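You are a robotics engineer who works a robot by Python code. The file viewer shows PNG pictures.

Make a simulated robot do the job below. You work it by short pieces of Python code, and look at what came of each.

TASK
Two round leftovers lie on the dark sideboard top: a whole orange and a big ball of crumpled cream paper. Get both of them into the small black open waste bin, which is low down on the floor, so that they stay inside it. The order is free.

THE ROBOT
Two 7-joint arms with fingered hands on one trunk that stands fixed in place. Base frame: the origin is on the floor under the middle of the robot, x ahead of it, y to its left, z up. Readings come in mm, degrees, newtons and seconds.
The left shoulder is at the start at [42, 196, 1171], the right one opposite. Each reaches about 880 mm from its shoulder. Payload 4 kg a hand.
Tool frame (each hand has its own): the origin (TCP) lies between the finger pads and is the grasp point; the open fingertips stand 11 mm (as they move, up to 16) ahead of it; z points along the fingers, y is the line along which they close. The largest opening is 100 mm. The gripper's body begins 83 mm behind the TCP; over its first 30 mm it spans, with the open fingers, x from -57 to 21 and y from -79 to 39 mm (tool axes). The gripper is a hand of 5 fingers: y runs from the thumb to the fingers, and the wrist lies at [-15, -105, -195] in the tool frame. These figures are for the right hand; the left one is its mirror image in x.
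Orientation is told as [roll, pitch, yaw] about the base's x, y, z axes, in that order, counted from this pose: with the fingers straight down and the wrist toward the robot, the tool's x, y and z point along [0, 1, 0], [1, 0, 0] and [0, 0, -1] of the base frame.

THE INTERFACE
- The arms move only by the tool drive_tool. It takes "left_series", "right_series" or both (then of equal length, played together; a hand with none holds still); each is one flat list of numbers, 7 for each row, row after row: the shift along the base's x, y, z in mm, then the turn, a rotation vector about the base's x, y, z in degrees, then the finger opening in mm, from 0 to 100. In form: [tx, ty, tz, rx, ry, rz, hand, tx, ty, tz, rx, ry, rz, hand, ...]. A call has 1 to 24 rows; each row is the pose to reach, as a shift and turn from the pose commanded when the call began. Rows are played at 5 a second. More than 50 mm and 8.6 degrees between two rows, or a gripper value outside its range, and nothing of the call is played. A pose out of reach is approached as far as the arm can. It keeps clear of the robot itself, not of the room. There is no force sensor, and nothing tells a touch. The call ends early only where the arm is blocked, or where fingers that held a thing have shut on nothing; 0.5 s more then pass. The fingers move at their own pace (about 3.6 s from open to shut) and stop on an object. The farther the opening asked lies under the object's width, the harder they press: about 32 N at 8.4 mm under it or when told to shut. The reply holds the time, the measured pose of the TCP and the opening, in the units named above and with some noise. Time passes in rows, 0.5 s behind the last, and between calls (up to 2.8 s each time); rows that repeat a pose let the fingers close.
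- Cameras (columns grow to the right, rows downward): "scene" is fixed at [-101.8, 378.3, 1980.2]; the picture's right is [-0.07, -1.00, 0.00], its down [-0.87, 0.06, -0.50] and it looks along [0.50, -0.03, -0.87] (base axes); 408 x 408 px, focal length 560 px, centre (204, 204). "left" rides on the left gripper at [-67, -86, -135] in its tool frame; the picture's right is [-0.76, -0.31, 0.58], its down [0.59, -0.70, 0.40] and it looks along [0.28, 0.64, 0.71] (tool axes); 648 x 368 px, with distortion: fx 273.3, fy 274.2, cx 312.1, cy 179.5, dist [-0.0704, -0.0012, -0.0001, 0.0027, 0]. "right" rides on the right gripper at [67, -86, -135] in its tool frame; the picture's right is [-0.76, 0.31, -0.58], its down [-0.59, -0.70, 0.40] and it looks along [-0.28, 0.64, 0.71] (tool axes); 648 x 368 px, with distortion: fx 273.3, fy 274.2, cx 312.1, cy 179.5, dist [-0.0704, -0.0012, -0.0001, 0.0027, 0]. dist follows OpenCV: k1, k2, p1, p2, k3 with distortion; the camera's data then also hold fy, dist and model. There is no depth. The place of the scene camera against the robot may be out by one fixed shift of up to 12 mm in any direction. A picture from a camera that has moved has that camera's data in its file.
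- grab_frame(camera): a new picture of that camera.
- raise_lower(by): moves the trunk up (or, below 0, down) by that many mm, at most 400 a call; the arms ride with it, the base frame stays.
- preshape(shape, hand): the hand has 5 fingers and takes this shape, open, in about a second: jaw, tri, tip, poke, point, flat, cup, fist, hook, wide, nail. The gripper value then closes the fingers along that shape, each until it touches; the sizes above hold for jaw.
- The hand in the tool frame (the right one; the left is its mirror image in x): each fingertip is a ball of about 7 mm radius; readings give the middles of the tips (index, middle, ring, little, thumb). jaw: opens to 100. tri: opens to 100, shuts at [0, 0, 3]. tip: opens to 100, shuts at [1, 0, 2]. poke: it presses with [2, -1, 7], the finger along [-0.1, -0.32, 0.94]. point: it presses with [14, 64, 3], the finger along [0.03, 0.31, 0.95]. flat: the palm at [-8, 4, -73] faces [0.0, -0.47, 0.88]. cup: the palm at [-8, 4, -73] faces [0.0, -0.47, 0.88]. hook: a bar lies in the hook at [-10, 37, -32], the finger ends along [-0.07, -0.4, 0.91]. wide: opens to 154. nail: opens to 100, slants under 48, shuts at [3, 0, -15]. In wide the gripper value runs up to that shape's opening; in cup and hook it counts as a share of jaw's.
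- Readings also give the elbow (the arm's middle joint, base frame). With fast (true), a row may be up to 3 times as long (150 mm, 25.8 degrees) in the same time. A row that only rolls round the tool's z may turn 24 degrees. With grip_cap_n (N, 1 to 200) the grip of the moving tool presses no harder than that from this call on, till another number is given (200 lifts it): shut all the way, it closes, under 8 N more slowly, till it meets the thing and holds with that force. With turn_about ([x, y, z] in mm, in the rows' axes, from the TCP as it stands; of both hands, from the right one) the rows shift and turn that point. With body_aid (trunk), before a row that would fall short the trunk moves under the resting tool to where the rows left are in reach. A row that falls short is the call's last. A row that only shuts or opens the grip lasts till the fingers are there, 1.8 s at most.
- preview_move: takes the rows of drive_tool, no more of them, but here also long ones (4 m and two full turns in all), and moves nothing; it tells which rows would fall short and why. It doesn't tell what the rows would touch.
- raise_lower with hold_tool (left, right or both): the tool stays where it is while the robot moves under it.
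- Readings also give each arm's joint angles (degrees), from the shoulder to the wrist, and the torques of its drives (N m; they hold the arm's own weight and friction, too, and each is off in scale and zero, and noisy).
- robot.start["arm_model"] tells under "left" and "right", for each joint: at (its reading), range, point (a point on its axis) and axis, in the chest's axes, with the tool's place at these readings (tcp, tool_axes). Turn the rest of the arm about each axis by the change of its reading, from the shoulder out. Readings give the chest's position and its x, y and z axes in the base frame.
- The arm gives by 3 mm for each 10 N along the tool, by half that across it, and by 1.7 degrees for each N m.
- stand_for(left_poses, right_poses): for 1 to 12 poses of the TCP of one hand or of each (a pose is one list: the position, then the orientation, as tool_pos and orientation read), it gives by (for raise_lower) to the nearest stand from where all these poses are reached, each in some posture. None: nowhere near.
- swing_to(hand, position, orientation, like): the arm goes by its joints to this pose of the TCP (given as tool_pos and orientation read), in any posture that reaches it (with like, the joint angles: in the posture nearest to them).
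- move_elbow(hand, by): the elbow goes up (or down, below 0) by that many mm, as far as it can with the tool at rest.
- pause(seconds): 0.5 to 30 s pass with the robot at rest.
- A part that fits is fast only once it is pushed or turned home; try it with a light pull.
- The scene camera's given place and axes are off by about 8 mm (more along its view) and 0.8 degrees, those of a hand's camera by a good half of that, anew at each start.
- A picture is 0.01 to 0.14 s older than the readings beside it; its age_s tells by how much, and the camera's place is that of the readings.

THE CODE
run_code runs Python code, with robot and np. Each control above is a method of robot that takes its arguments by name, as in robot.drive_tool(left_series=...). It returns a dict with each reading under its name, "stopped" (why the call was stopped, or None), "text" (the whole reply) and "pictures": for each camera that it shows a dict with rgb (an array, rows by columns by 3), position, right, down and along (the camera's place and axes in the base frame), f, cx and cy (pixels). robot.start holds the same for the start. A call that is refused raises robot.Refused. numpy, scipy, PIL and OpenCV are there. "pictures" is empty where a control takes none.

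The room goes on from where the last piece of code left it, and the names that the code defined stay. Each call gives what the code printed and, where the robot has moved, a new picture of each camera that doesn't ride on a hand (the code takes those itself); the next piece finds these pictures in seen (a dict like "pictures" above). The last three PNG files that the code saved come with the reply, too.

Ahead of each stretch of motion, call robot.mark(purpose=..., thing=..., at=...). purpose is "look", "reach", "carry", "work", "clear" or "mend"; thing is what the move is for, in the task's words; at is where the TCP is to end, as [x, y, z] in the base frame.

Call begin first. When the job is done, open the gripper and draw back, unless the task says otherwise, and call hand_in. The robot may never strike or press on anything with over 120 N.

Request:
begin()

```text
The code runs in /workdir/runs/start0.
t: 0.0
left_tool_pos: [402.3, 478.6, 1180.7]
left_orientation: [0.0, 0.0, -0.1]
left_finger_gap: 99.7
left_shape: jaw
left_fingertips: [[-5.4, 54.9, 0.9], [10.7, 56.6, 3.6], [27.2, 58.0, 0.2], [43.7, 53.2, -20.4], [-0.5, -58.0, 3.3]]
left_joint angles: [28.1, 80.6, 22.9, 107.1, 83.9, -101.7, 13.6]
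left_joint torques: [7.18, 17.45, 8.45, 0.56, -0.23, 0.95, 0.21]
left_elbow: [82.7, 537.6, 1138.2]
right_tool_pos: [525.4, 61.9, 1187.9]
right_orientation: [0.0, 0.1, 0.0]
right_finger_gap: 100.0
right_shape: jaw
right_fingertips: [[5.7, 55.4, 0.0], [-11.1, 57.4, 4.1], [-28.0, 56.8, 0.1], [-43.8, 53.0, -20.6], [-0.3, -57.7, 3.1]]
right_joint angles: [112.3, 13.7, -75.7, 93.2, -108.1, 100.2, -104.4]
right_joint torques: [24.64, 1.55, 5.47, -1.58, -0.76, -0.43, 0.17]
right_elbow: [363.1, -248.0, 1281.6]
trunk travel left (down, up): [-369.0, 378.0]
chest position: [22.2, -0.4, 1171.7]
chest axes: [[0.9972, -0.0002, -0.0751], [0.0002, 1.0, -0.0002], [0.0751, 0.0002, 0.9972]]
at 0 s; pictures: scene
```

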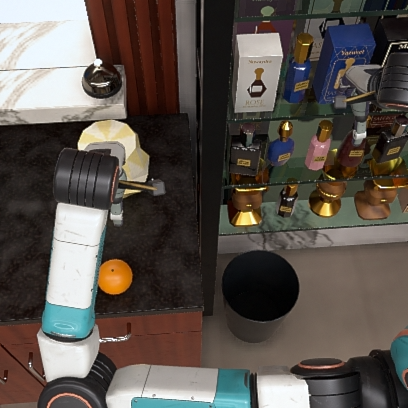

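```python
from PIL import Image
import json
print({k:v for k,v in robot.start.items() if k not in('pictures','text')})
s=robot.start['pictures']['scene']
print({k:v for k,v in s.items() if k!='rgb'})
Image.fromarray(s['rgb']).resize((1224,1224),Image.LANCZOS).save('s0.png')
pics={}
for c in ('left','right'):
    r=robot.grab_frame(camera=c)
    p=r['pictures'][c]; pics[c+'0']=p
    print({k:v for k,v in p.items() if k!='rgb'})
    Image.fromarray(p['rgb']).resize((1296,736),Image.LANCZOS).save(c+'0.png')
```

```text
{'stopped': None, 't': 0.0, 'left_tool_pos': [402.3, 478.6, 1180.7], 'left_orientation': [0.0, 0.0, -0.1], 'left_finger_gap': 99.7, 'left_shape': 'jaw', 'left_fingertips': [[-5.4, 54.9, 0.9], [10.7, 56.6, 3.6], [27.2, 58.0, 0.2], [43.7, 53.2, -20.4], [-0.5, -58.0, 3.3]], 'left_joint angles': [28.1, 80.6, 22.9, 107.1, 83.9, -101.7, 13.6], 'left_joint torques': [7.18, 17.45, 8.45, 0.56, -0.23, 0.95, 0.21], 'left_elbow': [82.7, 537.6, 1138.2], 'right_tool_pos': [525.4, 61.9, 1187.9], 'right_orientation': [0.0, 0.1, 0.0], 'right_finger_gap': 100.0, 'right_shape': 'jaw', 'right_fingertips': [[5.7, 55.4, 0.0], [-11.1, 57.4, 4.1], [-28.0, 56.8, 0.1], [-43.8, 53.0, -20.6], [-0.3, -57.7, 3.1]], 'right_joint angles': [112.3, 13.7, -75.7, 93.2, -108.1, 100.2, -104.4], 'right_joint torques': [24.64, 1.55, 5.47, -1.58, -0.76, -0.43, 0.17], 'right_elbow': [363.1, -248.0, 1281.6], 'trunk travel left (down, up)': [-369.0, 378.0], 'chest position': [22.2, -0.4, 1171.7], 'chest axes': [[0.9972, -0.0002, -0.0751], [0.0002, 1.0, -0.0002], [0.0751, 0.0002, 0.9972]], 'arm_model': {'left': {'at': [28.09, 80.6, 22.86, 107.15, 83.92, -101.66, 13.6], 'range': [[-66.0, 170.0], [-23.0, 147.0], [-147.0, 147.0], [2.0, 144.0], [-164.0, 164.0], [-115.0, 115.0], [-172.0, 172.0]], 'point': [[19.5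, 125.0, 0.3], [19.5, 196.0, 0.3], [27.4, 297.6, -14.5], [65.1, 536.5, -25.6], [132.0, 542.4, 56.3], [257.2, 492.8, 224.4], [293.5, 492.8, 183.1]], 'axis': [[0.0, -1.0, -0.0002], [0.882, -0.0001, 0.4712], [-0.0769, -0.9866, 0.1438], [0.771, -0.1503, -0.6188], [-0.5814, 0.2304, -0.7803], [-0.1768, -0.9719, -0.1553], [-0.6603, 0.0001, 0.751]], 'slides': [False, False, False, False, False, False, False], 'tcp': [376.8, 477.8, 37.9], 'tool_axes': [[0.0002, 1.0, 0.0], [0.9972, -0.0002, 0.0753], [0.0753, 0.0, -0.9972]]}, 'right': {'at': [112.33, 13.7, -75.68, 93.23, -108.09, 100.19, -104.42], 'range': [[-66.0, 170.0], [-23.0, 147.0], [-147.0, 147.0], [2.0, 144.0], [-164.0, 164.0], [-115.0, 115.0], [-172.0, 172.0]], 'point': [[19.5, -125.4, 0.2], [19.5, -196.4, 0.2], [112.0, -220.8, 38.3], [331.5, -249.1, 136.6], [365.8, -158.0, 178.3], [380.4, 47.3, 241.8], [416.7, 47.3, 200.5]], 'axis': [[0.0, -1.0, -0.0002], [0.3803, 0.0002, -0.9249], [0.8985, -0.237, 0.3694], [-0.4227, -0.2404, 0.8738], [0.0675, 0.9531, 0.2949], [-0.7278, 0.2492, -0.6389], [0.6597, 0.0002, -0.7515]], 'slides': [False, False, False, False, False, False, False], 'tcp': [499.8, 62.3, 55.3], 'tool_axes': [[0.0, 1.0, 0.0003], [0.9972, 0.0, 0.0746], [0.0746, 0.0003, -0.9972]]}}}
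{'position': array([-101.8,  378.3, 1980.2]), 'right': array([-0.067 , -0.9978,  0.    ]), 'down': array([-0.8657,  0.0582, -0.4971]), 'along': array([ 0.496 , -0.0333, -0.8677]), 'f': 560.5, 'cx': 204.0, 'cy': 204.0, 'age_s': 0.133}
{'position': array([ 316.5,  410.7, 1315.3]), 'right': array([-0.3073, -0.7561, -0.5778]), 'down': array([-0.7022,  0.5899, -0.3986]), 'along': array([ 0.6422,  0.2832, -0.7123]), 'f': 273.3, 'cx': 312.1, 'cy': 179.5, 'fy': 274.2, 'dist': array([-0.0704, -0.0012, -0.0001,  0.0027,  0.    ]), 'model': 'radial', 'age_s': 0.109}
{'position': array([ 440. ,  129.5, 1324.3]), 'right': array([ 0.3071, -0.7577,  0.5758]), 'down': array([-0.7036, -0.5882, -0.3987]), 'along': array([ 0.6408, -0.2827, -0.7137]), 'f': 273.3, 'cx': 312.1, 'cy': 179.5, 'fy': 274.2, 'dist': array([-0.0704, -0.0012, -0.0001,  0.0027,  0.    ]), 'model': 'radial', 'age_s': 0.11}
at 0 s; pictures: s0.png, left0.png, right0.png
```

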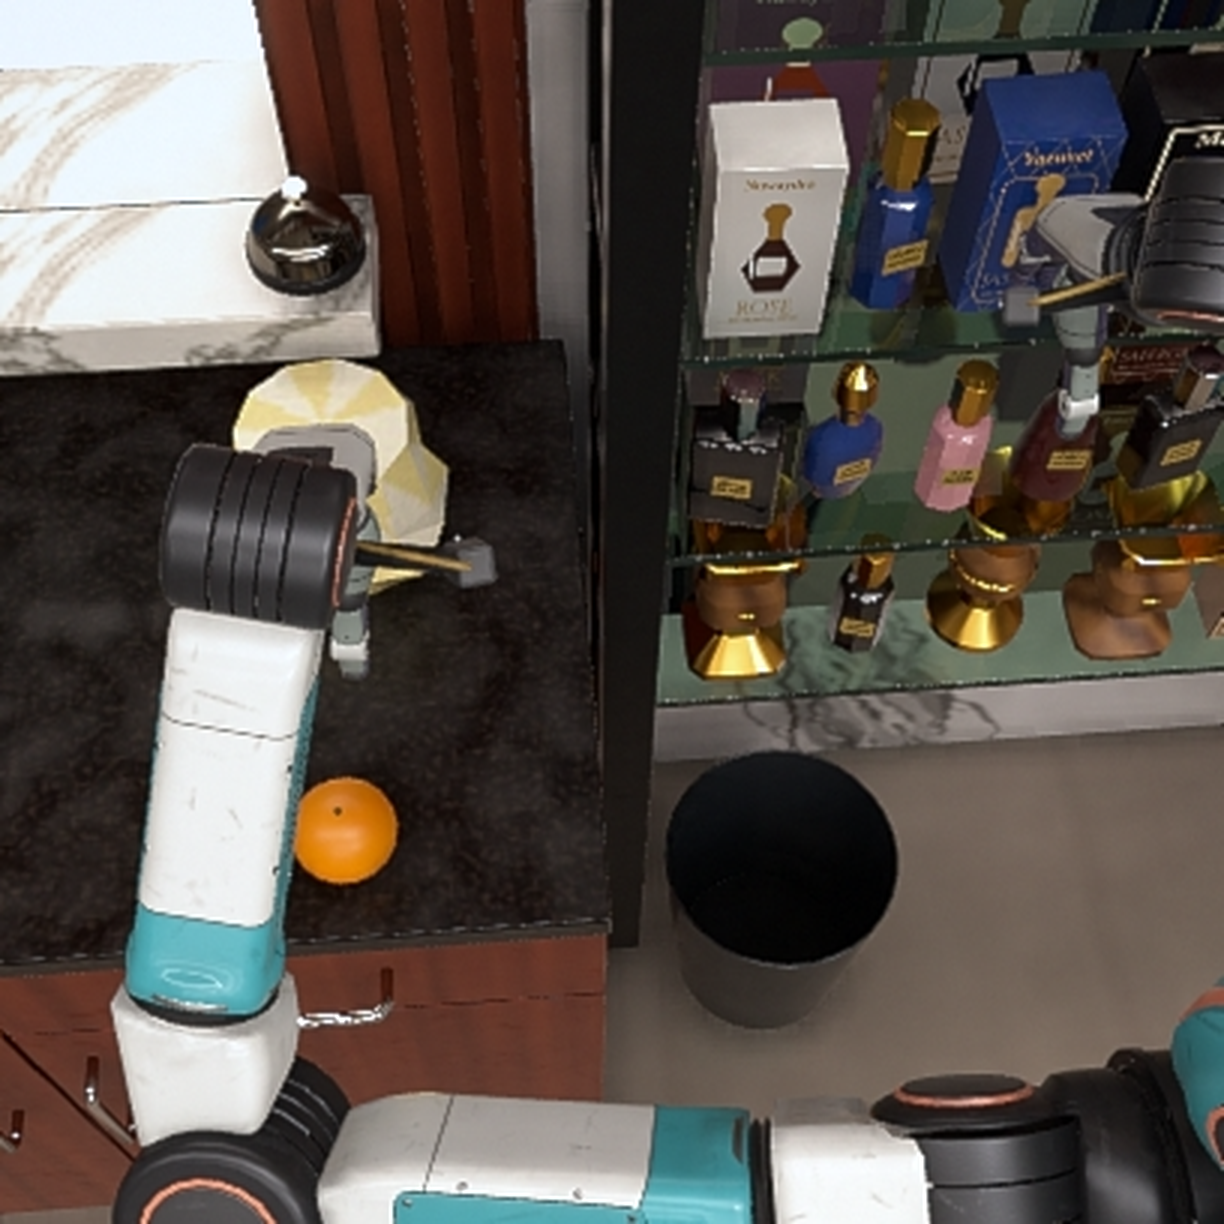

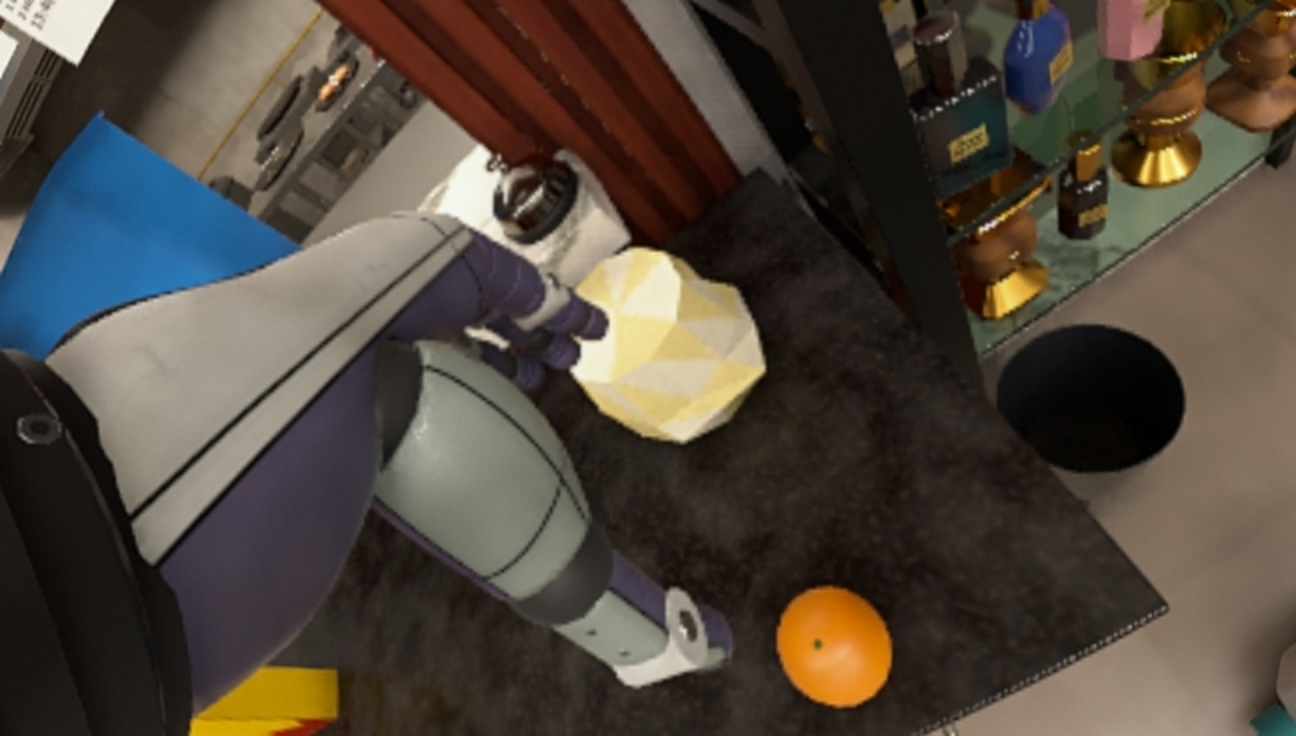

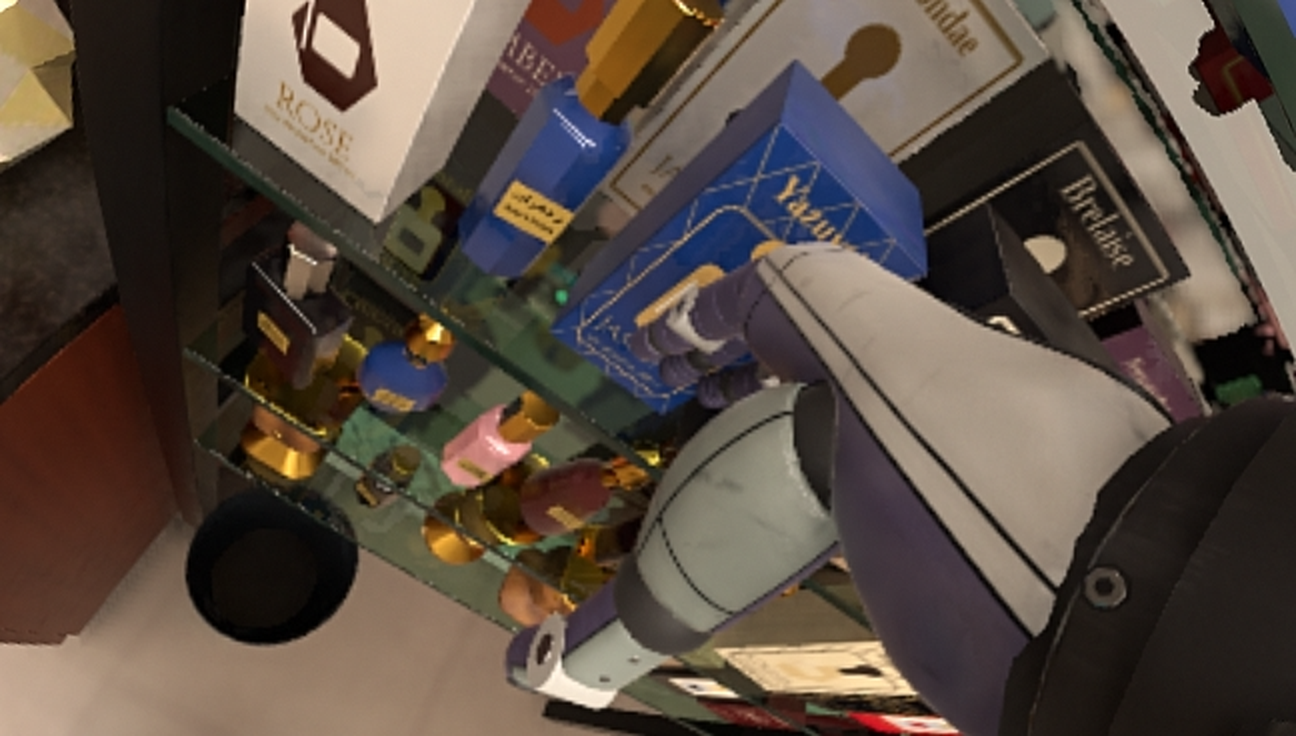

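```python
import cv2
from scipy.spatial.transform import Rotation as Rot
pics['scene0']=s
def Kof(p):
    return np.array([[p['f'],0,p['cx']],[0,p.get('fy',p['f']),p['cy']],[0,0,1.]])
def Rof(p):
    M=np.array([p['right'],p['down'],p['along']],float).T
    u,_,vt=np.linalg.svd(M); return u@vt
def ray(p,u,v):
    d=p.get('dist',np.zeros(5))
    x=cv2.undistortPointsIter(np.array([[[u,v]]],float),Kof(p),np.array(d,float),None,None,(3,100,1e-9))[0,0]
    r=Rof(p)@np.array([x[0],x[1],1.]); return np.array(p['position'],float),r/np.linalg.norm(r)
def proj(p,P):
    P=np.atleast_2d(np.array(P,float)); c=(P-p['position'])@Rof(p)
    uv,_=cv2.projectPoints(c,np.zeros(3),np.zeros(3),Kof(p),np.array(p.get('dist',np.zeros(5)),float))
    return uv[:,0]
def tri(rs):
    A=np.zeros((3,3));b=np.zeros(3)
    for o,d in rs:
        M=np.eye(3)-np.outer(d,d);A+=M;b+=M@o
    P=np.linalg.solve(A,b)
    return P.round(1),[round(float(np.linalg.norm(np.cross(P-o,d))),1) for o,d in rs]
def onz(p,u,v,z):
    o,d=ray(p,u,v); return (o+d*(z-o[2])/d[2]).round(1)
S=lambda u,v: ray(pics['scene0'],u/3-.5,v/3-.5)
L=lambda u,v: ray(pics['left0'],u/2-.5,v/2-.5)
R=lambda u,v: ray(pics['right0'],u/2-.5,v/2-.5)
print('orange',tri([S(345,830),L(835,646)]))
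print('stem',tri([S(338,811),L(818,645)]))
print('corner near right',tri([S(610,922),L(1168,607)]))
print('corner far right',tri([S(562,340),L(762,168)]))
print('ball',tri([S(338,478),L(668,345)]))
print('bin rim',tri([S(782,858),L(1091,398),R(272,565)]))
print('bell top',tri([S(294,185),L(493,163)]))
print('rose box corner',tri([S(820,333),R(378,222)]))
def crop(p,box,k,name,gain=1,gamma=1):
    a=p['rgb'].astype(float)/255; a=(np.clip(a*gain,0,1)**gamma*255).astype(np.uint8)
    im=Image.fromarray(a).crop(box); im.resize((im.width*k,im.height*k),Image.BICUBIC).save(name)
crop(pics['scene0'],(60,100,210,320),6,'a.png')
crop(pics['left0'],(260,100,470,368),5,'b.png')
crop(pics['scene0'],(190,220,330,360),8,'c.png',gamma=.5)
```

```text
orange (array([376.1, 536.6, 849.2]), [4.0, 4.0])
stem (array([377.5, 538. , 881.4]), [3.1, 3.1])
corner near right (array([299.1, 344.7, 851.7]), [10.1, 10.1])
corner far right (array([721.1, 357.7, 962.3]), [5.6, 5.6])
ball (array([659.2, 533.6, 902. ]), [11.8, 11.8])
bin rim (array([567.6, 134.7, 276.7]), [19.6, 15.7, 4.1])
bell top (array([ 741.4,  531.8, 1127.6]), [10.0, 10.0])
rose box corner (array([ 623. ,  189.1, 1084.2]), [2.3, 2.3])
at 0 s; pictures: a.png, b.png, c.png
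```

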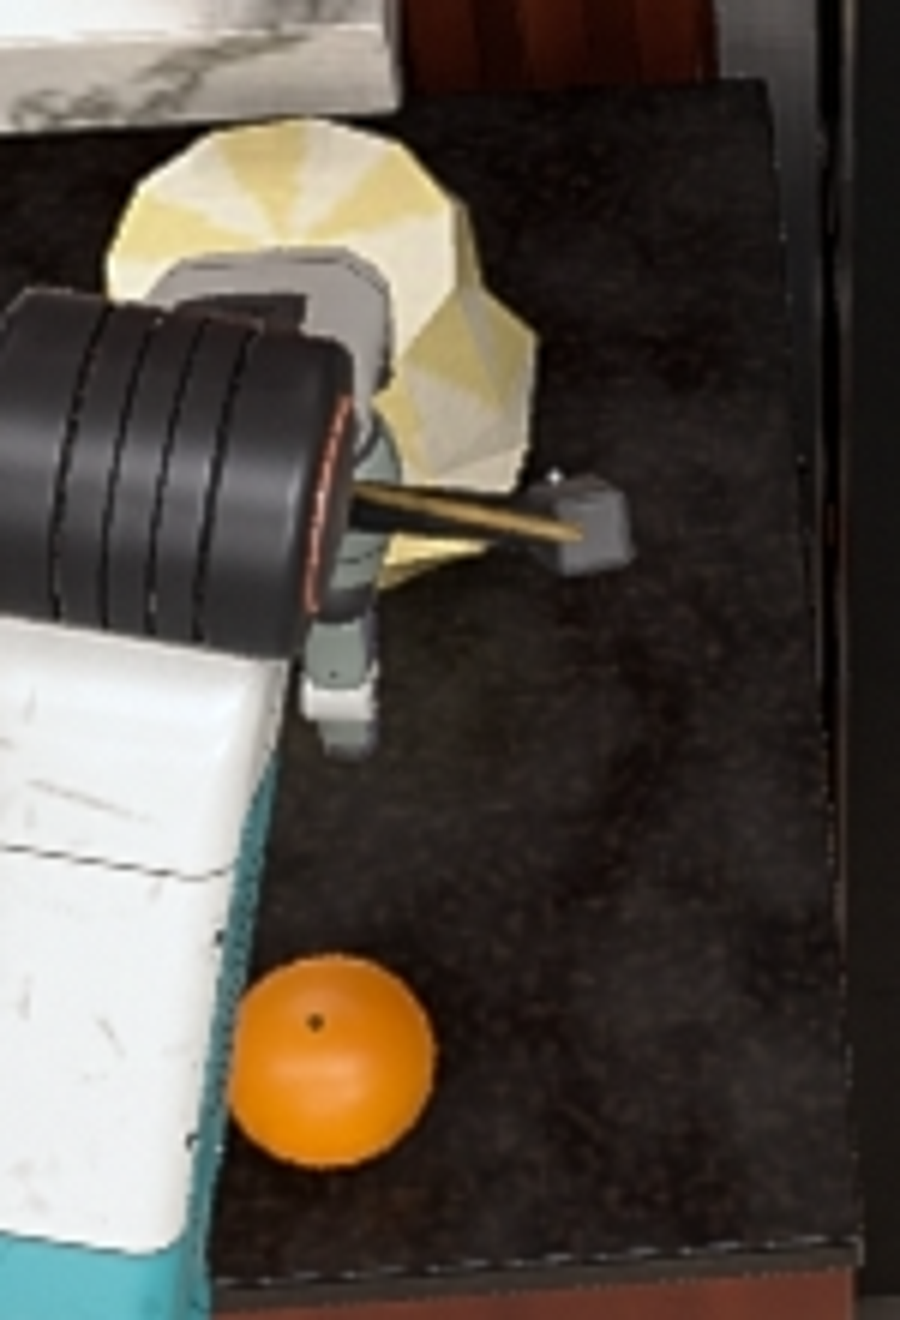

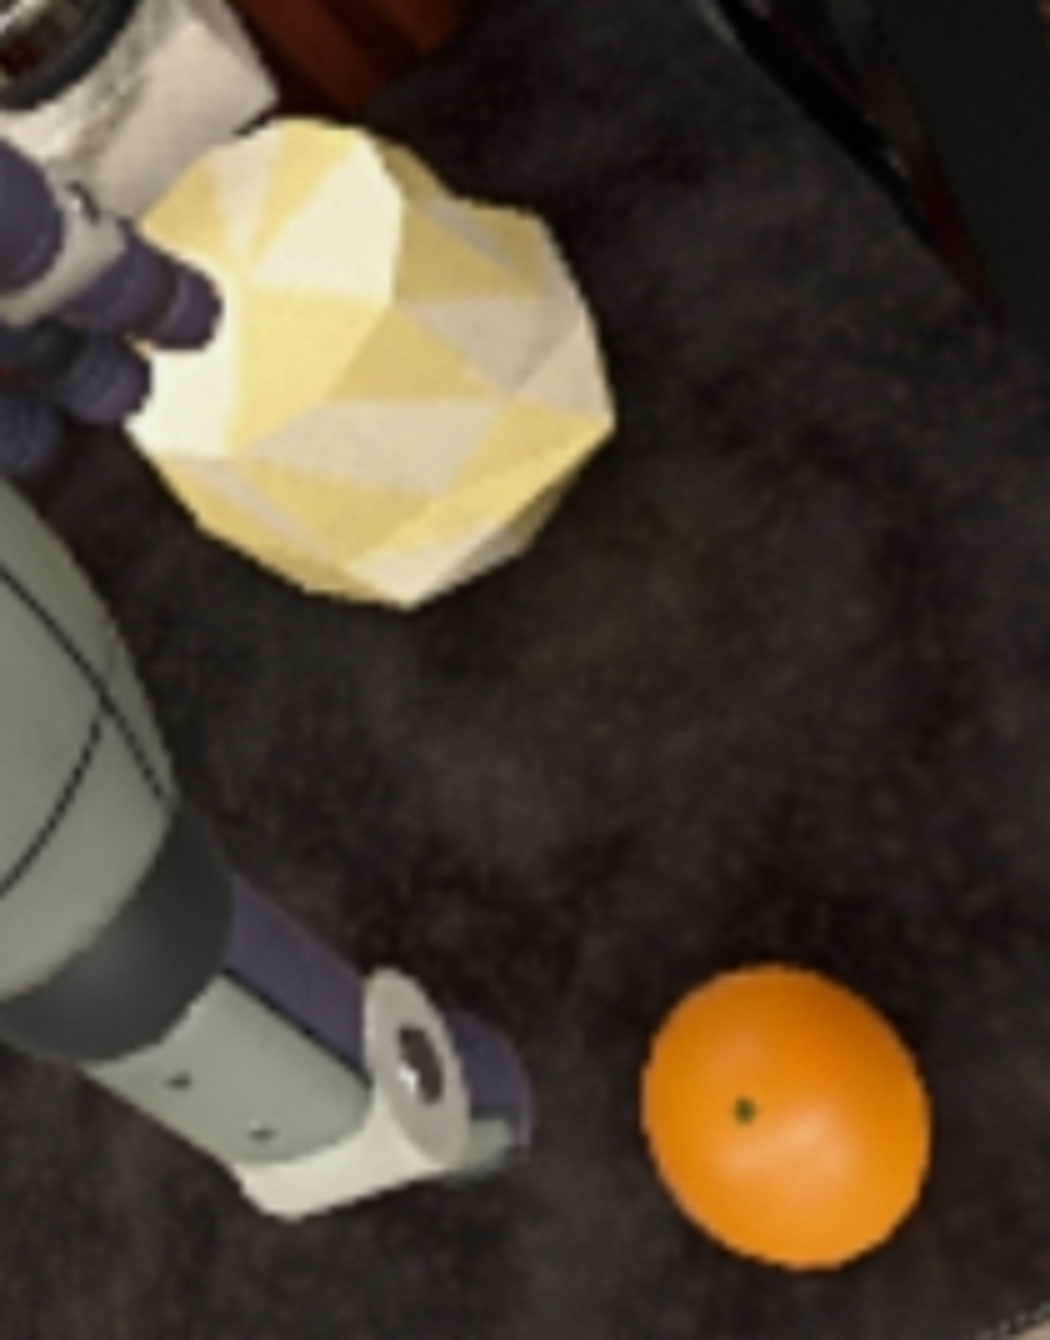

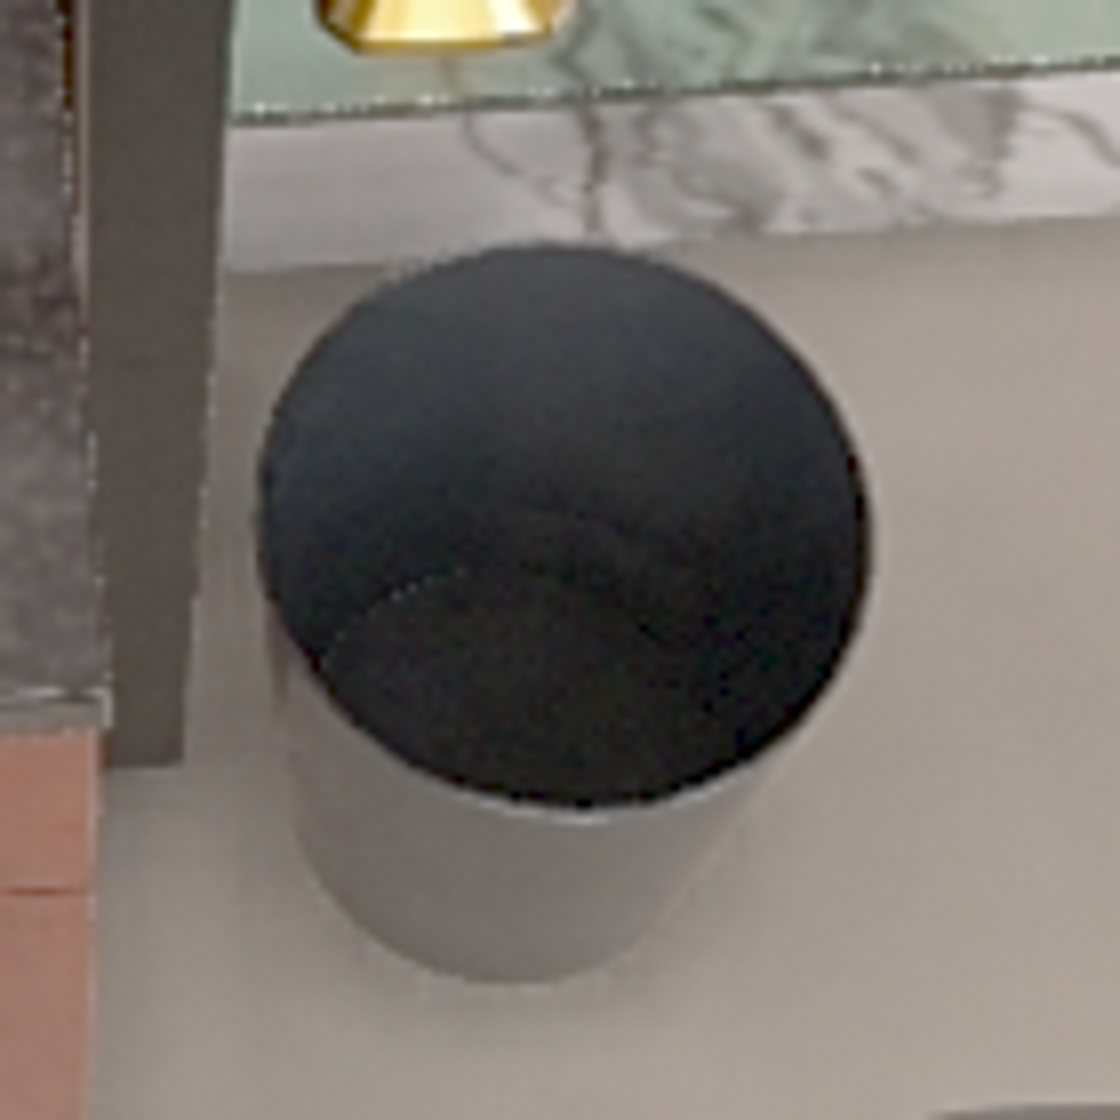

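```python
def avg(c,n=6):
    ps=[robot.grab_frame(camera=c)['pictures'][c] for _ in range(n)]
    p=dict(ps[-1]); p['rgb']=np.mean([q['rgb'].astype(float) for q in ps],0).round().astype(np.uint8)
    for k in ('position','right','down','along'): p[k]=np.mean([q[k] for q in ps],0)
    return p
r=robot.grab_frame(camera='scene'); print(r['text'])
for P in ([344.3,478.1,1177.4],[316.5,410.7,1315.3],[440,129.5,1324.3],[467.7,61.6,1184.8]):
    print(P,(proj(pics['scene0'],P)+.5)*3)
crop(pics['right0'],(0,0,324,368),4,'a.png',gamma=.6)
crop(pics['left0'],(324,0,648,368),4,'b.png',gamma=.6)
crop(pics['scene0'],(150,0,408,360),4,'c.png',gamma=.6)
```

```text
taken
[344.3, 478.1, 1177.4] [[375.46545273 647.8532476 ]]
[316.5, 410.7, 1315.3] [[483.94874965 549.69943541]]
[440, 129.5, 1324.3] [[1034.68166331  300.56306817]]
[467.7, 61.6, 1184.8] [[1088.67010541  415.01706698]]
at 0 s; pictures: a.png, b.png, c.png
```

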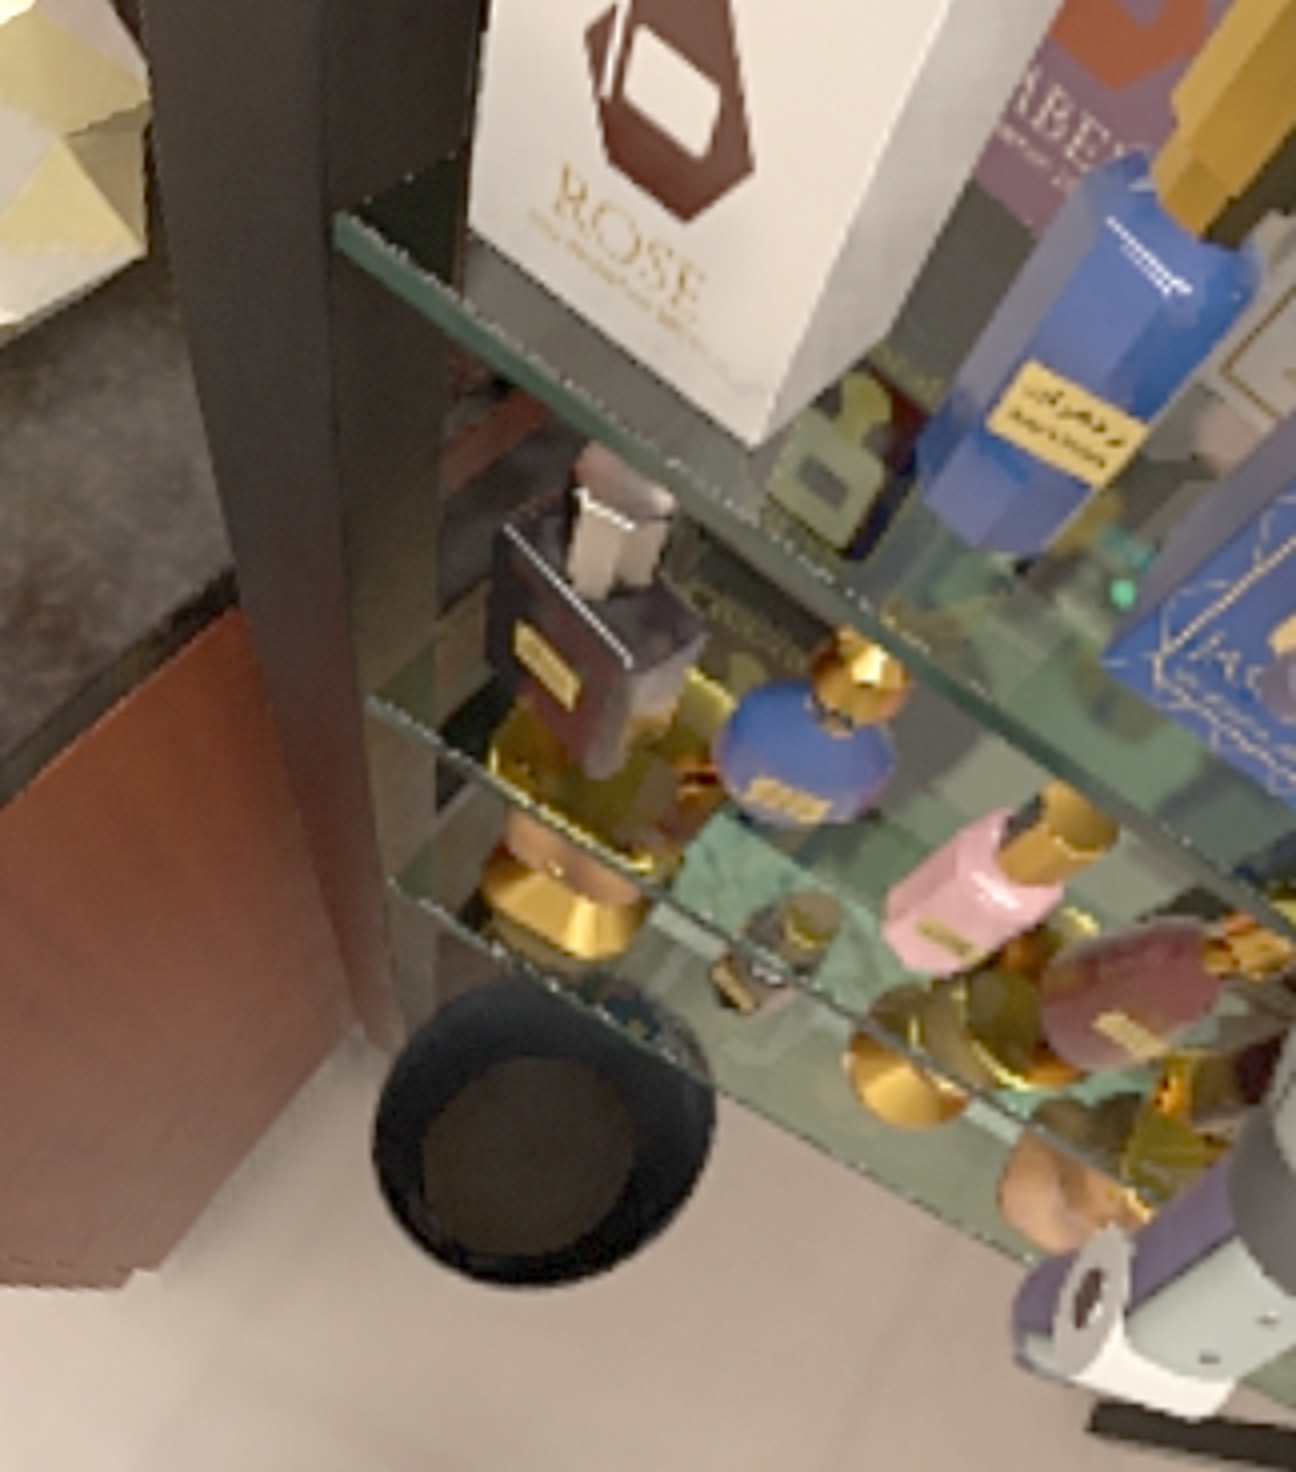

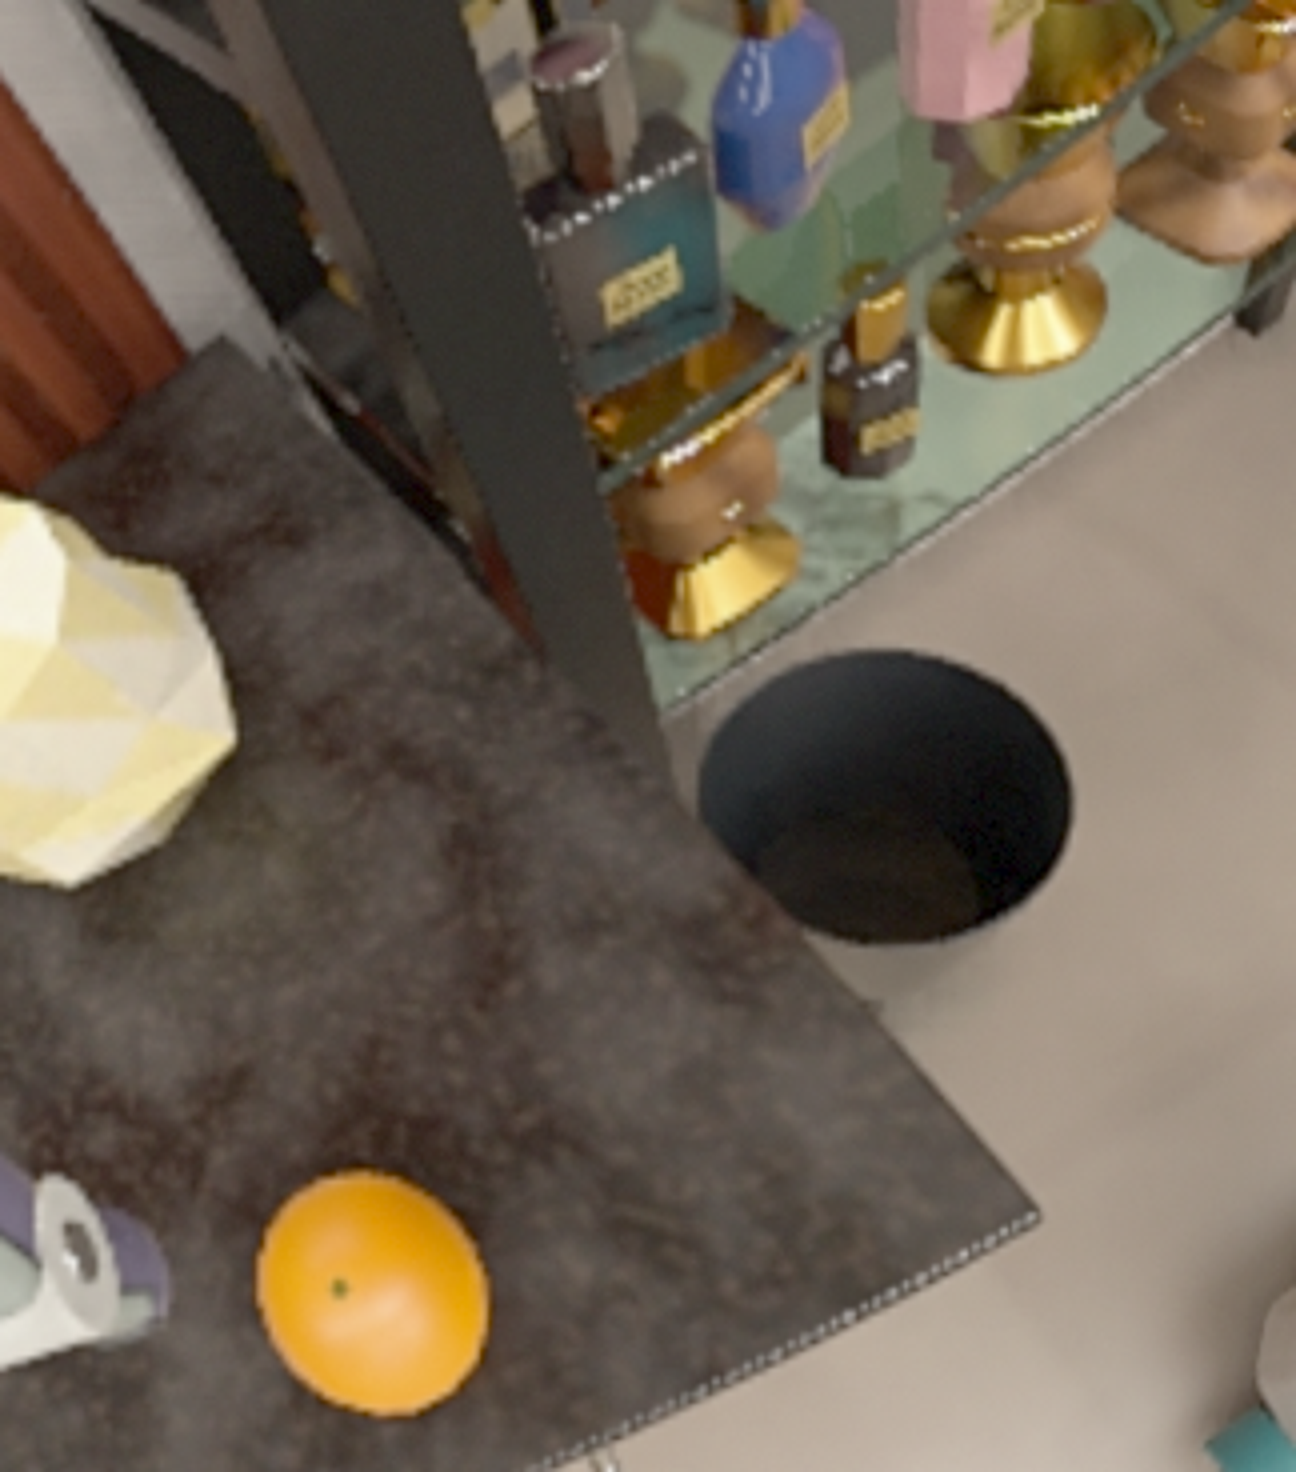

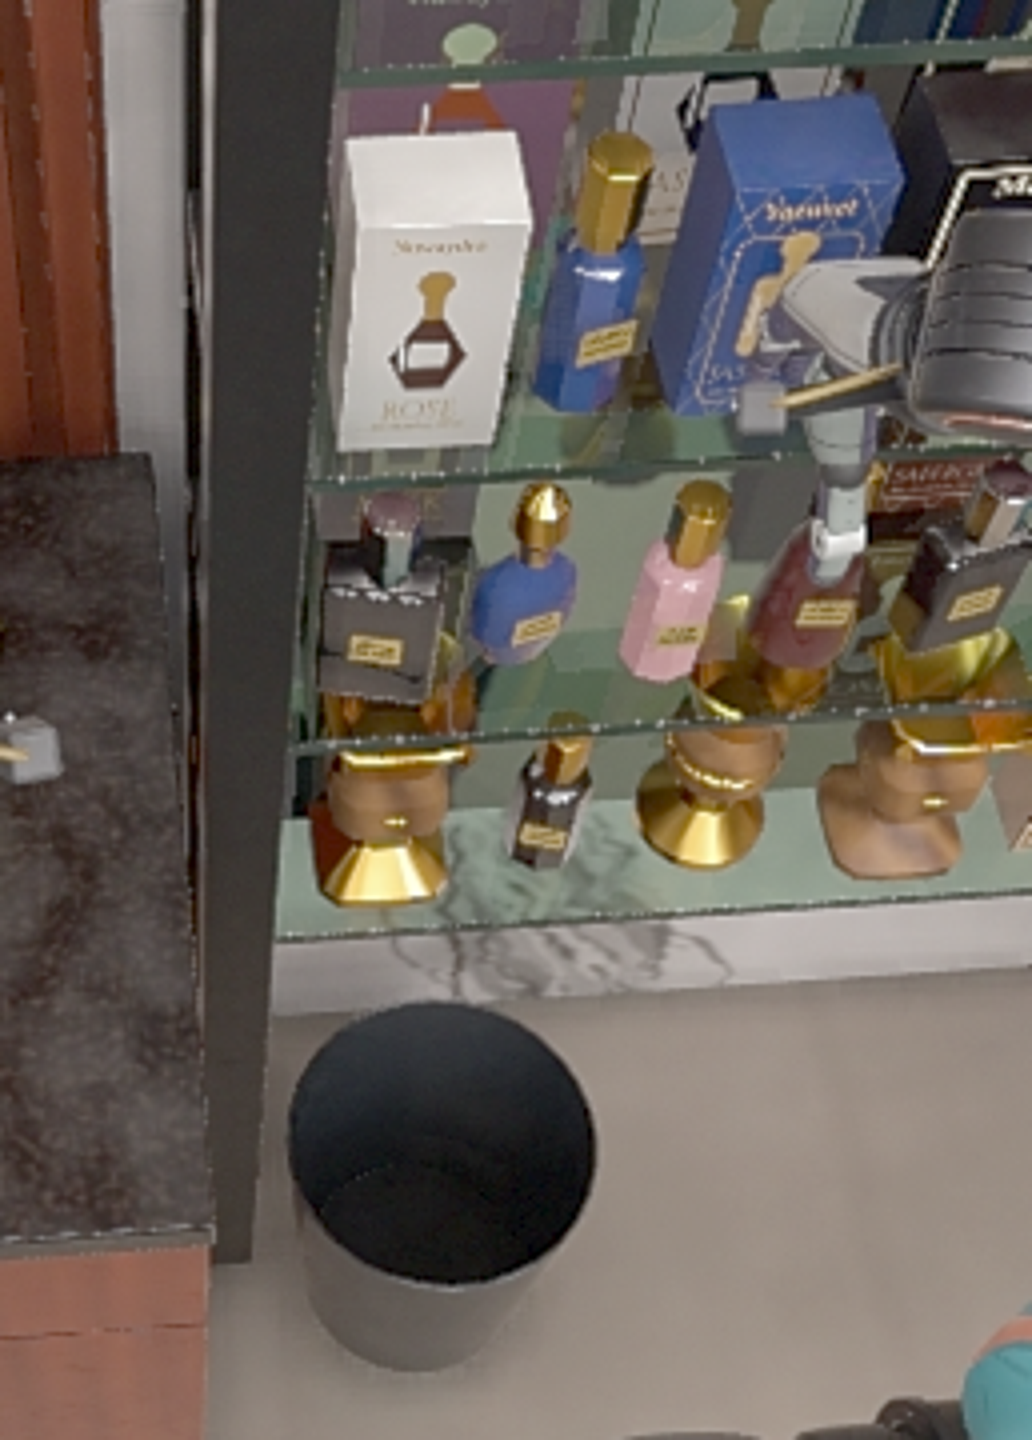

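```python
from scipy.optimize import least_squares
obs=[] # (name, pic, u, v, sigma)
def add(n,pic,u,v,k,ox,oy,sg=.6): obs.append((n,pic,u/k+ox-.5,v/k+oy-.5,sg))
aR=lambda n,u,v,sg=.6:add(n,'right0',u,v,4,0,0,sg)
aL=lambda n,u,v,sg=.6:add(n,'left0',u,v,4,324,0,sg)
aS=lambda n,u,v,sg=.6:add(n,'scene0',u,v,4,150,0,sg)
aS6=lambda n,u,v,sg=.6:add(n,'scene0',u,v,6,60,100,sg)
aL5=lambda n,u,v,sg=.6:add(n,'left0',u,v,5,260,100,sg)
aR('blk',546,664);aL('blk',642,286);aS('blk',375,651)
aR('blu',786,802);aL('blu',827,127);aS('blu',537,627)
aR('sm',737,992);aL('sm',889,431);aS('sm',543,835)
aR('pink',946,939);aS('pink',679,635)
aR('tall',1068,425);aS('tall',607,343)
aR('roseR',755,446);aS('roseR',493,443)
aR('roseL',470,228);aS('roseL',337,450)
aR('red',1130,1035);aS('red',826,614)
aR('sh3',338,213,1);aS('sh3',308,482,1)
aR('sh2',368,697,1);aS('sh2',291,746,1)
aR('sh1',387,880,1);aS('sh1',277,938,1)
aL('near',1042,1216);aS('near',213,1228)
aL('far',225,335);aS('far',150,453)
aL('stem',340,1288);aS6('stem',316,1022)
aR('post',398,1052,2);aS('post',251,1261)
aS6('pole',278,232,1);aL5('pole',240,290,1)
aS6('v1',462,282,1);aL5('v1',392,302,1)
aS6('marb',402,108,1);aL5('marb',277,97,1)
add('lth','scene0',351,660,3,0,0,1.5);add('rth','scene0',1072,425,3,0,0,1.5)
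known={'lth':[344.3,478.1,1177.4],'rth':[467.7,61.6,1184.8]}
obs=[o for o in obs if o[0]!='v1']
def edgepts(p,c,rad,angs,thr=None):
    from scipy.ndimage import map_coordinates,gaussian_filter
    g=gaussian_filter(p['rgb'].astype(float).mean(2),.6); out=[]
    for a in angs:
        d=np.array([np.cos(np.radians(a))*rad[0],np.sin(np.radians(a))*rad[1]])
        t=np.linspace(.85,1.15,120); xy=np.array(c)+t[:,None]*d
        v=map_coordinates(g,[xy[:,1],xy[:,0]],order=3); i=np.argmax(np.gradient(v)); out.append(xy[i])
    return np.array(out)
rim={'scene0':edgepts(pics['scene0'],(260.2,285.6),(38,35.5),range(0,360,15)),
     'left0':edgepts(pics['left0'],(545,198.7),(46.5,36.8),list(range(0,110,15))+list(range(180,360,15))),
     'right0':edgepts(pics['right0'],(135.7,282.5),(42.5,39),range(-15,215,15))}
def corr(p,e):
    q=dict(p); R0=Rof(p); R1=R0@Rot.from_rotvec(np.radians(e[3:])).as_matrix()
    q['position']=np.array(p['position'])+R0@e[:3]; q['right'],q['down'],q['along']=R1.T; return q
cams=['scene','left','right']
def camof(n): return [c for c in cams if n.startswith(c)][0]
def BA(verbose=True):
    names=sorted({o[0] for o in obs}-set(known))
    P0=[tri([ray(pics[o[1]],o[2],o[3]) for o in obs if o[0]==n])[0] for n in names]
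    x0=np.r_[np.zeros(18),[560,135,280,120],np.ravel(P0)]
    def f(x):
        E={c:x[6*i:6*i+6] for i,c in enumerate(cams)}
        C={n:corr(pics[n],E[camof(n)]) for n in {o[1] for o in obs}|set(rim)}
        P=dict(zip(names,x[22:].reshape(-1,3)));P.update(known)
        r=[]
        for n,pc,u,v,sg in obs: r+=list((proj(C[pc],P[n])[0]-[u,v])/sg)
        r+=list(E['scene']/[8,8,11,.6,.6,.6])+list(E['left']/[3,3,4,.35,.35,.35])+list(E['right']/[3,3,4,.35,.35,.35])
        for pc,pts in rim.items():
            for u,v in pts:
                o,d=ray(C[pc],u,v);t=(x[20]-o[2])/d[2];Q=o+d*t
                r.append((np.linalg.norm(Q[:2]-x[18:20])-x[21])/(t/C[pc]['f']*1.2))
        r+=[P['post'][2]/2,(P['near'][2]-P['far'][2])/1,(P['roseR'][2]-P['roseL'][2])/1,(P['sh1'][0]-P['sh3'][0])/2,(P['sh2'][0]-P['sh3'][0])/2,(P['sh1'][1]-P['sh3'][1])/2,(P['post'][1]-P['sh3'][1])/2]
        return np.array(r)
    so=least_squares(f,x0,loss='soft_l1',x_scale='jac')
    x=so.x; sd=np.sqrt(np.diag(np.linalg.inv(so.jac.T@so.jac)))
    E={c:x[6*i:6*i+6] for i,c in enumerate(cams)}
    P=dict(zip(names,x[22:].reshape(-1,3)))
    if verbose:
        print('cost',so.cost); 
        for c in cams: print(c,E[c].round(2))
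        print('bin',x[18:22].round(1),sd[18:22].round(1))
        for i,n in enumerate(names): print(n,P[n].round(1),sd[22+3*i:25+3*i].round(1),[ (o[1],so.fun[2*j:2*j+2].round(1).tolist()) for j,o in enumerate(obs) if o[0]==n and np.abs(so.fun[2*j:2*j+2]).max()>1.5])
    return E,P,x[18:22]
np.set_printoptions(suppress=True)
E,P,BIN=BA()
```

```text
cost 13.106679656580116
scene [-2.51  2.09 10.83  0.54  0.83  0.13]
left [ 3.73  2.55  1.05 -0.18  0.01  0.21]
right [ 2.41 -2.19 -1.95 -0.07 -0.28 -0.2 ]
bin [572.4 129.6 288.8 123.7] [ 5.3  3.7 14.3  1.6]
blk [612.7 224.8 929.5] [4.  2.3 5.3] []
blu [623.8 130.7 924.3] [4.1 2.7 5.5] []
far [807.5 340.9 874.7] [7.2 2.9 6.8] []
marb [ 687.9  478.3 1013.5] [10.7  3.4 10.5] []
near [298.7 340.  874.6] [2.7 2.1 6.7] []
pink [612.1  51.7 926.5] [5.6 3.7 9.5] []
pole [648.5 527.  993. ] [13.9  5.5 14.7] []
post [581.4 275.7   0. ] [6.8 3.2 2. ] [('right0', [0.7, 2.3])]
red [619.9 -34.4 927.6] [ 6.9  5.7 11.6] []
roseL [ 603.8  257.9 1114.6] [4.3 2.3 4.6] []
roseR [ 603.5  183.1 1114.9] [4.3 2.3 4.7] []
sh1 [586.9 274.6 633.6] [ 4.5  2.8 11. ] []
sh2 [586.3 273.9 874.7] [4.3 2.7 7.4] []
sh3 [ 586.4  275.1 1114. ] [4.1 2.4 4.5] []
sm [626.6  92.2 676.9] [4.7 3.4 8.8] [('right0', [-0.2, -1.6])]
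stem [364.6 517.2 938.8] [3.3 3.  7.7] []
tall [ 617.7  131.3 1167.2] [6.2 2.6 6. ] []
at 0 s; pictures: none, as the robot has not moved
```

```python
C={n:corr(pics[n],E[camof(n)]) for n in pics}
def contour(p,seed,kind,up=4):
    im=cv2.resize(p['rgb'],None,fx=up,fy=up,interpolation=cv2.INTER_CUBIC).astype(int)
    r,g,b=im[...,0],im[...,1],im[...,2]
    m=((r-b)>70)&(r>110)&(r>1.15*g) if kind=='o' else (r>125)&(g>110)&(r-b>12)
    m=cv2.morphologyEx(m.astype(np.uint8),cv2.MORPH_OPEN,np.ones((5,5),np.uint8))
    n,lab=cv2.connectedComponents(m); m=(lab==lab[int(seed[1]*up),int(seed[0]*up)]).astype(np.uint8)
    c=max(cv2.findContours(m,cv2.RETR_EXTERNAL,cv2.CHAIN_APPROX_NONE)[0],key=len)[:,0]
    return (c+.5)/up-.5
def cone(p,pts):
    D=np.array([ray(p,*q)[1] for q in pts]); w=np.linalg.lstsq(D,np.ones(len(D)),rcond=None)[0]
    a=w/np.linalg.norm(w); an=np.arccos(D@a); return np.array(p['position']),a,an
oL=cone(C['left0'],contour(C['left0'],(420,325),'o')[::5]); cs=contour(C['scene0'],(117,278),'o'); oS=cone(C['scene0'],cs[cs[:,0]>101][::3])
Pc=tri([oL[:2],oS[:2]]);print(Pc)
for o,a,an in (oL,oS):
    print(np.linalg.norm(Pc[0]-o)*np.sin([an.min(),an.mean(),an.max()])*2)
bl=np.array([(135,222),(200,155),(285,120),(355,122),(410,150),(452,195),(533,212),(585,305),(615,422),(522,550),(410,607),(300,588),(198,522),(128,425)])/5+[260,100]-.5
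bs=np.array([(105,270),(135,190),(215,130),(310,117),(400,140),(465,205),(483,285),(537,345),(525,465),(490,548),(380,590)])/6+[60,100]-.5
for n,pts in (('left0',bl),('scene0',bs)):
    o,a,an=cone(C[n],pts)
    for z in (935,945):
        t=(z-o[2])/a[2]; print(n,(o+a*t).round(1),(t*np.sin(an)).round(0))
print('ledge top front corner', [ (lambda o,d:(o+d*(688-o[0])/d[0]).round(0))(*ray(C['scene0'],u/3-.5,v/3-.5)) for u,v in((378,306),(380,354),(0,328),(0,374))])
print('bell',onz(C['scene0'],306/3,250/3,1070))
```

```text
(array([363.8, 517.1, 908.1]), [0.5, 0.5])
[70.59011847 72.05216922 73.73781656]
[69.61141951 71.21891791 72.44225515]
left0 [638.2 522.2 935. ] [95. 95. 93. 89. 81. 72. 86. 88. 98. 92. 91. 84. 81. 85.]
left0 [629.6 519.2 945. ] [93. 92. 90. 86. 79. 70. 84. 85. 95. 89. 89. 82. 79. 83.]
scene0 [631.  523.3 935. ] [80. 89. 93. 93. 92. 86. 74. 87. 89. 96. 87.]
scene0 [624.  521.9 945. ] [79. 88. 92. 92. 91. 85. 73. 86. 88. 95. 86.]
ledge top front corner [array([ 688.,  475., 1066.]), array([ 688.,  479., 1014.]), array([ 688.,  735., 1063.]), array([ 688.,  750., 1013.])]
bell [ 737.6  523.5 1070. ]
at 0 s; pictures: none, as the robot has not moved
```

```python
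for poses in ([[560,130,300,0,0,0]],[[560,130,250,0,0,0]],[[560,130,400,0,0,0]],[[560,130,300,0,0,0],[364,517,908,0,0,30]],[[617,520,975,0,0,80]]):
    r=robot.stand_for(left_poses=poses); print(poses,{k:v for k,v in r.items() if k!='pictures'})
r=robot.preview_move(left_series=[-38,38,-272,0,0,30,100],right_series=[-190,-270,0,0,0,20,100]); print(r)
r=robot.preview_move(left_series=[0,-330,-200,0,0,0,100, 0,-330,-700,0,0,0,100, 160,-350,-880,0,0,0,100],right_series=[-190,-270,0,0,0,20,100]*3); print(r)
from PIL import ImageDraw
im=Image.fromarray(pics['right0']['rgb']).resize((1296,736),Image.LANCZOS); d=ImageDraw.Draw(im)
for z,col in ((0,'red'),(800,'cyan')):
  for x in (300,400,500,586):
    for y in (0,-200,-400,-600):
        u,v=(proj(C['right0'],[x,y,z])[0]+.5)*2; d.ellipse([u-3,v-3,u+3,v+3],fill=col); d.text((u+4,v),f'{x},{y}',fill=col)
im.save('a.png')
im=Image.fromarray(pics['scene0']['rgb']).resize((1224,1224),Image.LANCZOS); d=ImageDraw.Draw(im)
for z,col in ((0,'red'),(800,'cyan')):
  for x in (200,300,400,500,586):
    for y in (200,0,-100,-200,-300,-400,-600):
        u,v=(proj(C['scene0'],[x,y,z])[0]+.5)*3; d.ellipse([u-3,v-3,u+3,v+3],fill=col); d.text((u+4,v),f'{x},{y}',fill=col)
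im.save('b.png')
```

```text
[[560, 130, 300, 0, 0, 0]] {'stopped': None, 'text': 'by: -300.0', 'by': -300.0}
[[560, 130, 250, 0, 0, 0]] {'stopped': None, 'text': 'by: -300.0', 'by': -300.0}
[[560, 130, 400, 0, 0, 0]] {'stopped': None, 'text': 'by: -200.0', 'by': -200.0}
[[560, 130, 300, 0, 0, 0], [364, 517, 908, 0, 0, 30]] {'stopped': None, 'text': 'by: -300.0', 'by': -300.0}
[[617, 520, 975, 0, 0, 80]] {'stopped': None, 'text': 'by: -100.0', 'by': -100.0}
{'stopped': None, 'text': 'every row is in reach\nleft fingertips at the last pose, as now bent (base frame): [[414.0, 538.0, 909.0], [407.0, 554.0, 905.0], [400.0, 569.0, 909.0], [388.0, 580.0, 930.0], [313.0, 487.0, 906.0]]\nright fingertips at the last pose, as now bent (base frame): [[385.0, -183.0, 1189.0], [393.0, -198.0, 1185.0], [399.0, -214.0, 1189.0], [400.0, -230.0, 1210.0], [281.0, -227.0, 1186.0]]', 'every row is in reach': '', 'left fingertips at the last pose, as now bent (base frame)': [[414.0, 538.0, 909.0], [407.0, 554.0, 905.0], [400.0, 569.0, 909.0], [388.0, 580.0, 930.0], [313.0, 487.0, 906.0]], 'right fingertips at the last pose, as now bent (base frame)': [[385.0, -183.0, 1189.0], [393.0, -198.0, 1185.0], [399.0, -214.0, 1189.0], [400.0, -230.0, 1210.0], [281.0, -227.0, 1186.0]], 'pictures': {}}
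{'stopped': None, 'text': 'left hand would fall short: row 1, 2, 3 (row 1: joint 4 at its end (1 is at the shoulder); short by 85.0 mm and 0.0 degrees; the last pose is in reach with the trunk moved by -200.0 mm; with body_aid the robot looks for a place from which the rows are in reach)\nleft fingertips at the last pose, as now bent (base frame): [[616.0, 122.0, 301.0], [618.0, 139.0, 297.0], [619.0, 156.0, 301.0], [614.0, 171.0, 322.0], [503.0, 128.0, 298.0]]\nright fingertips at the last pose, as now bent (base frame): [[385.0, -183.0, 1189.0], [393.0, -198.0, 1185.0], [399.0, -214.0, 1189.0], [400.0, -230.0, 1210.0], [281.0, -227.0, 1186.0]]', 'left hand would fall short': 'row 1, 2, 3 (row 1: joint 4 at its end (1 is at the shoulder); short by 85.0 mm and 0.0 degrees; the last pose is in reach with the trunk moved by -200.0 mm; with body_aid the robot looks for a place from which the rows are in reach)', 'left fingertips at the last pose, as now bent (base frame)': [[616.0, 122.0, 301.0], [618.0, 139.0, 297.0], [619.0, 156.0, 301.0], [614.0, 171.0, 322.0], [503.0, 128.0, 298.0]], 'right fingertips at the last pose, as now bent (base frame)': [[385.0, -183.0, 1189.0], [393.0, -198.0, 1185.0], [399.0, -214.0, 1189.0], [400.0, -230.0, 1210.0], [281.0, -227.0, 1186.0]], 'pictures': {}}
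at 0 s; pictures: scene, a.png, b.png
```

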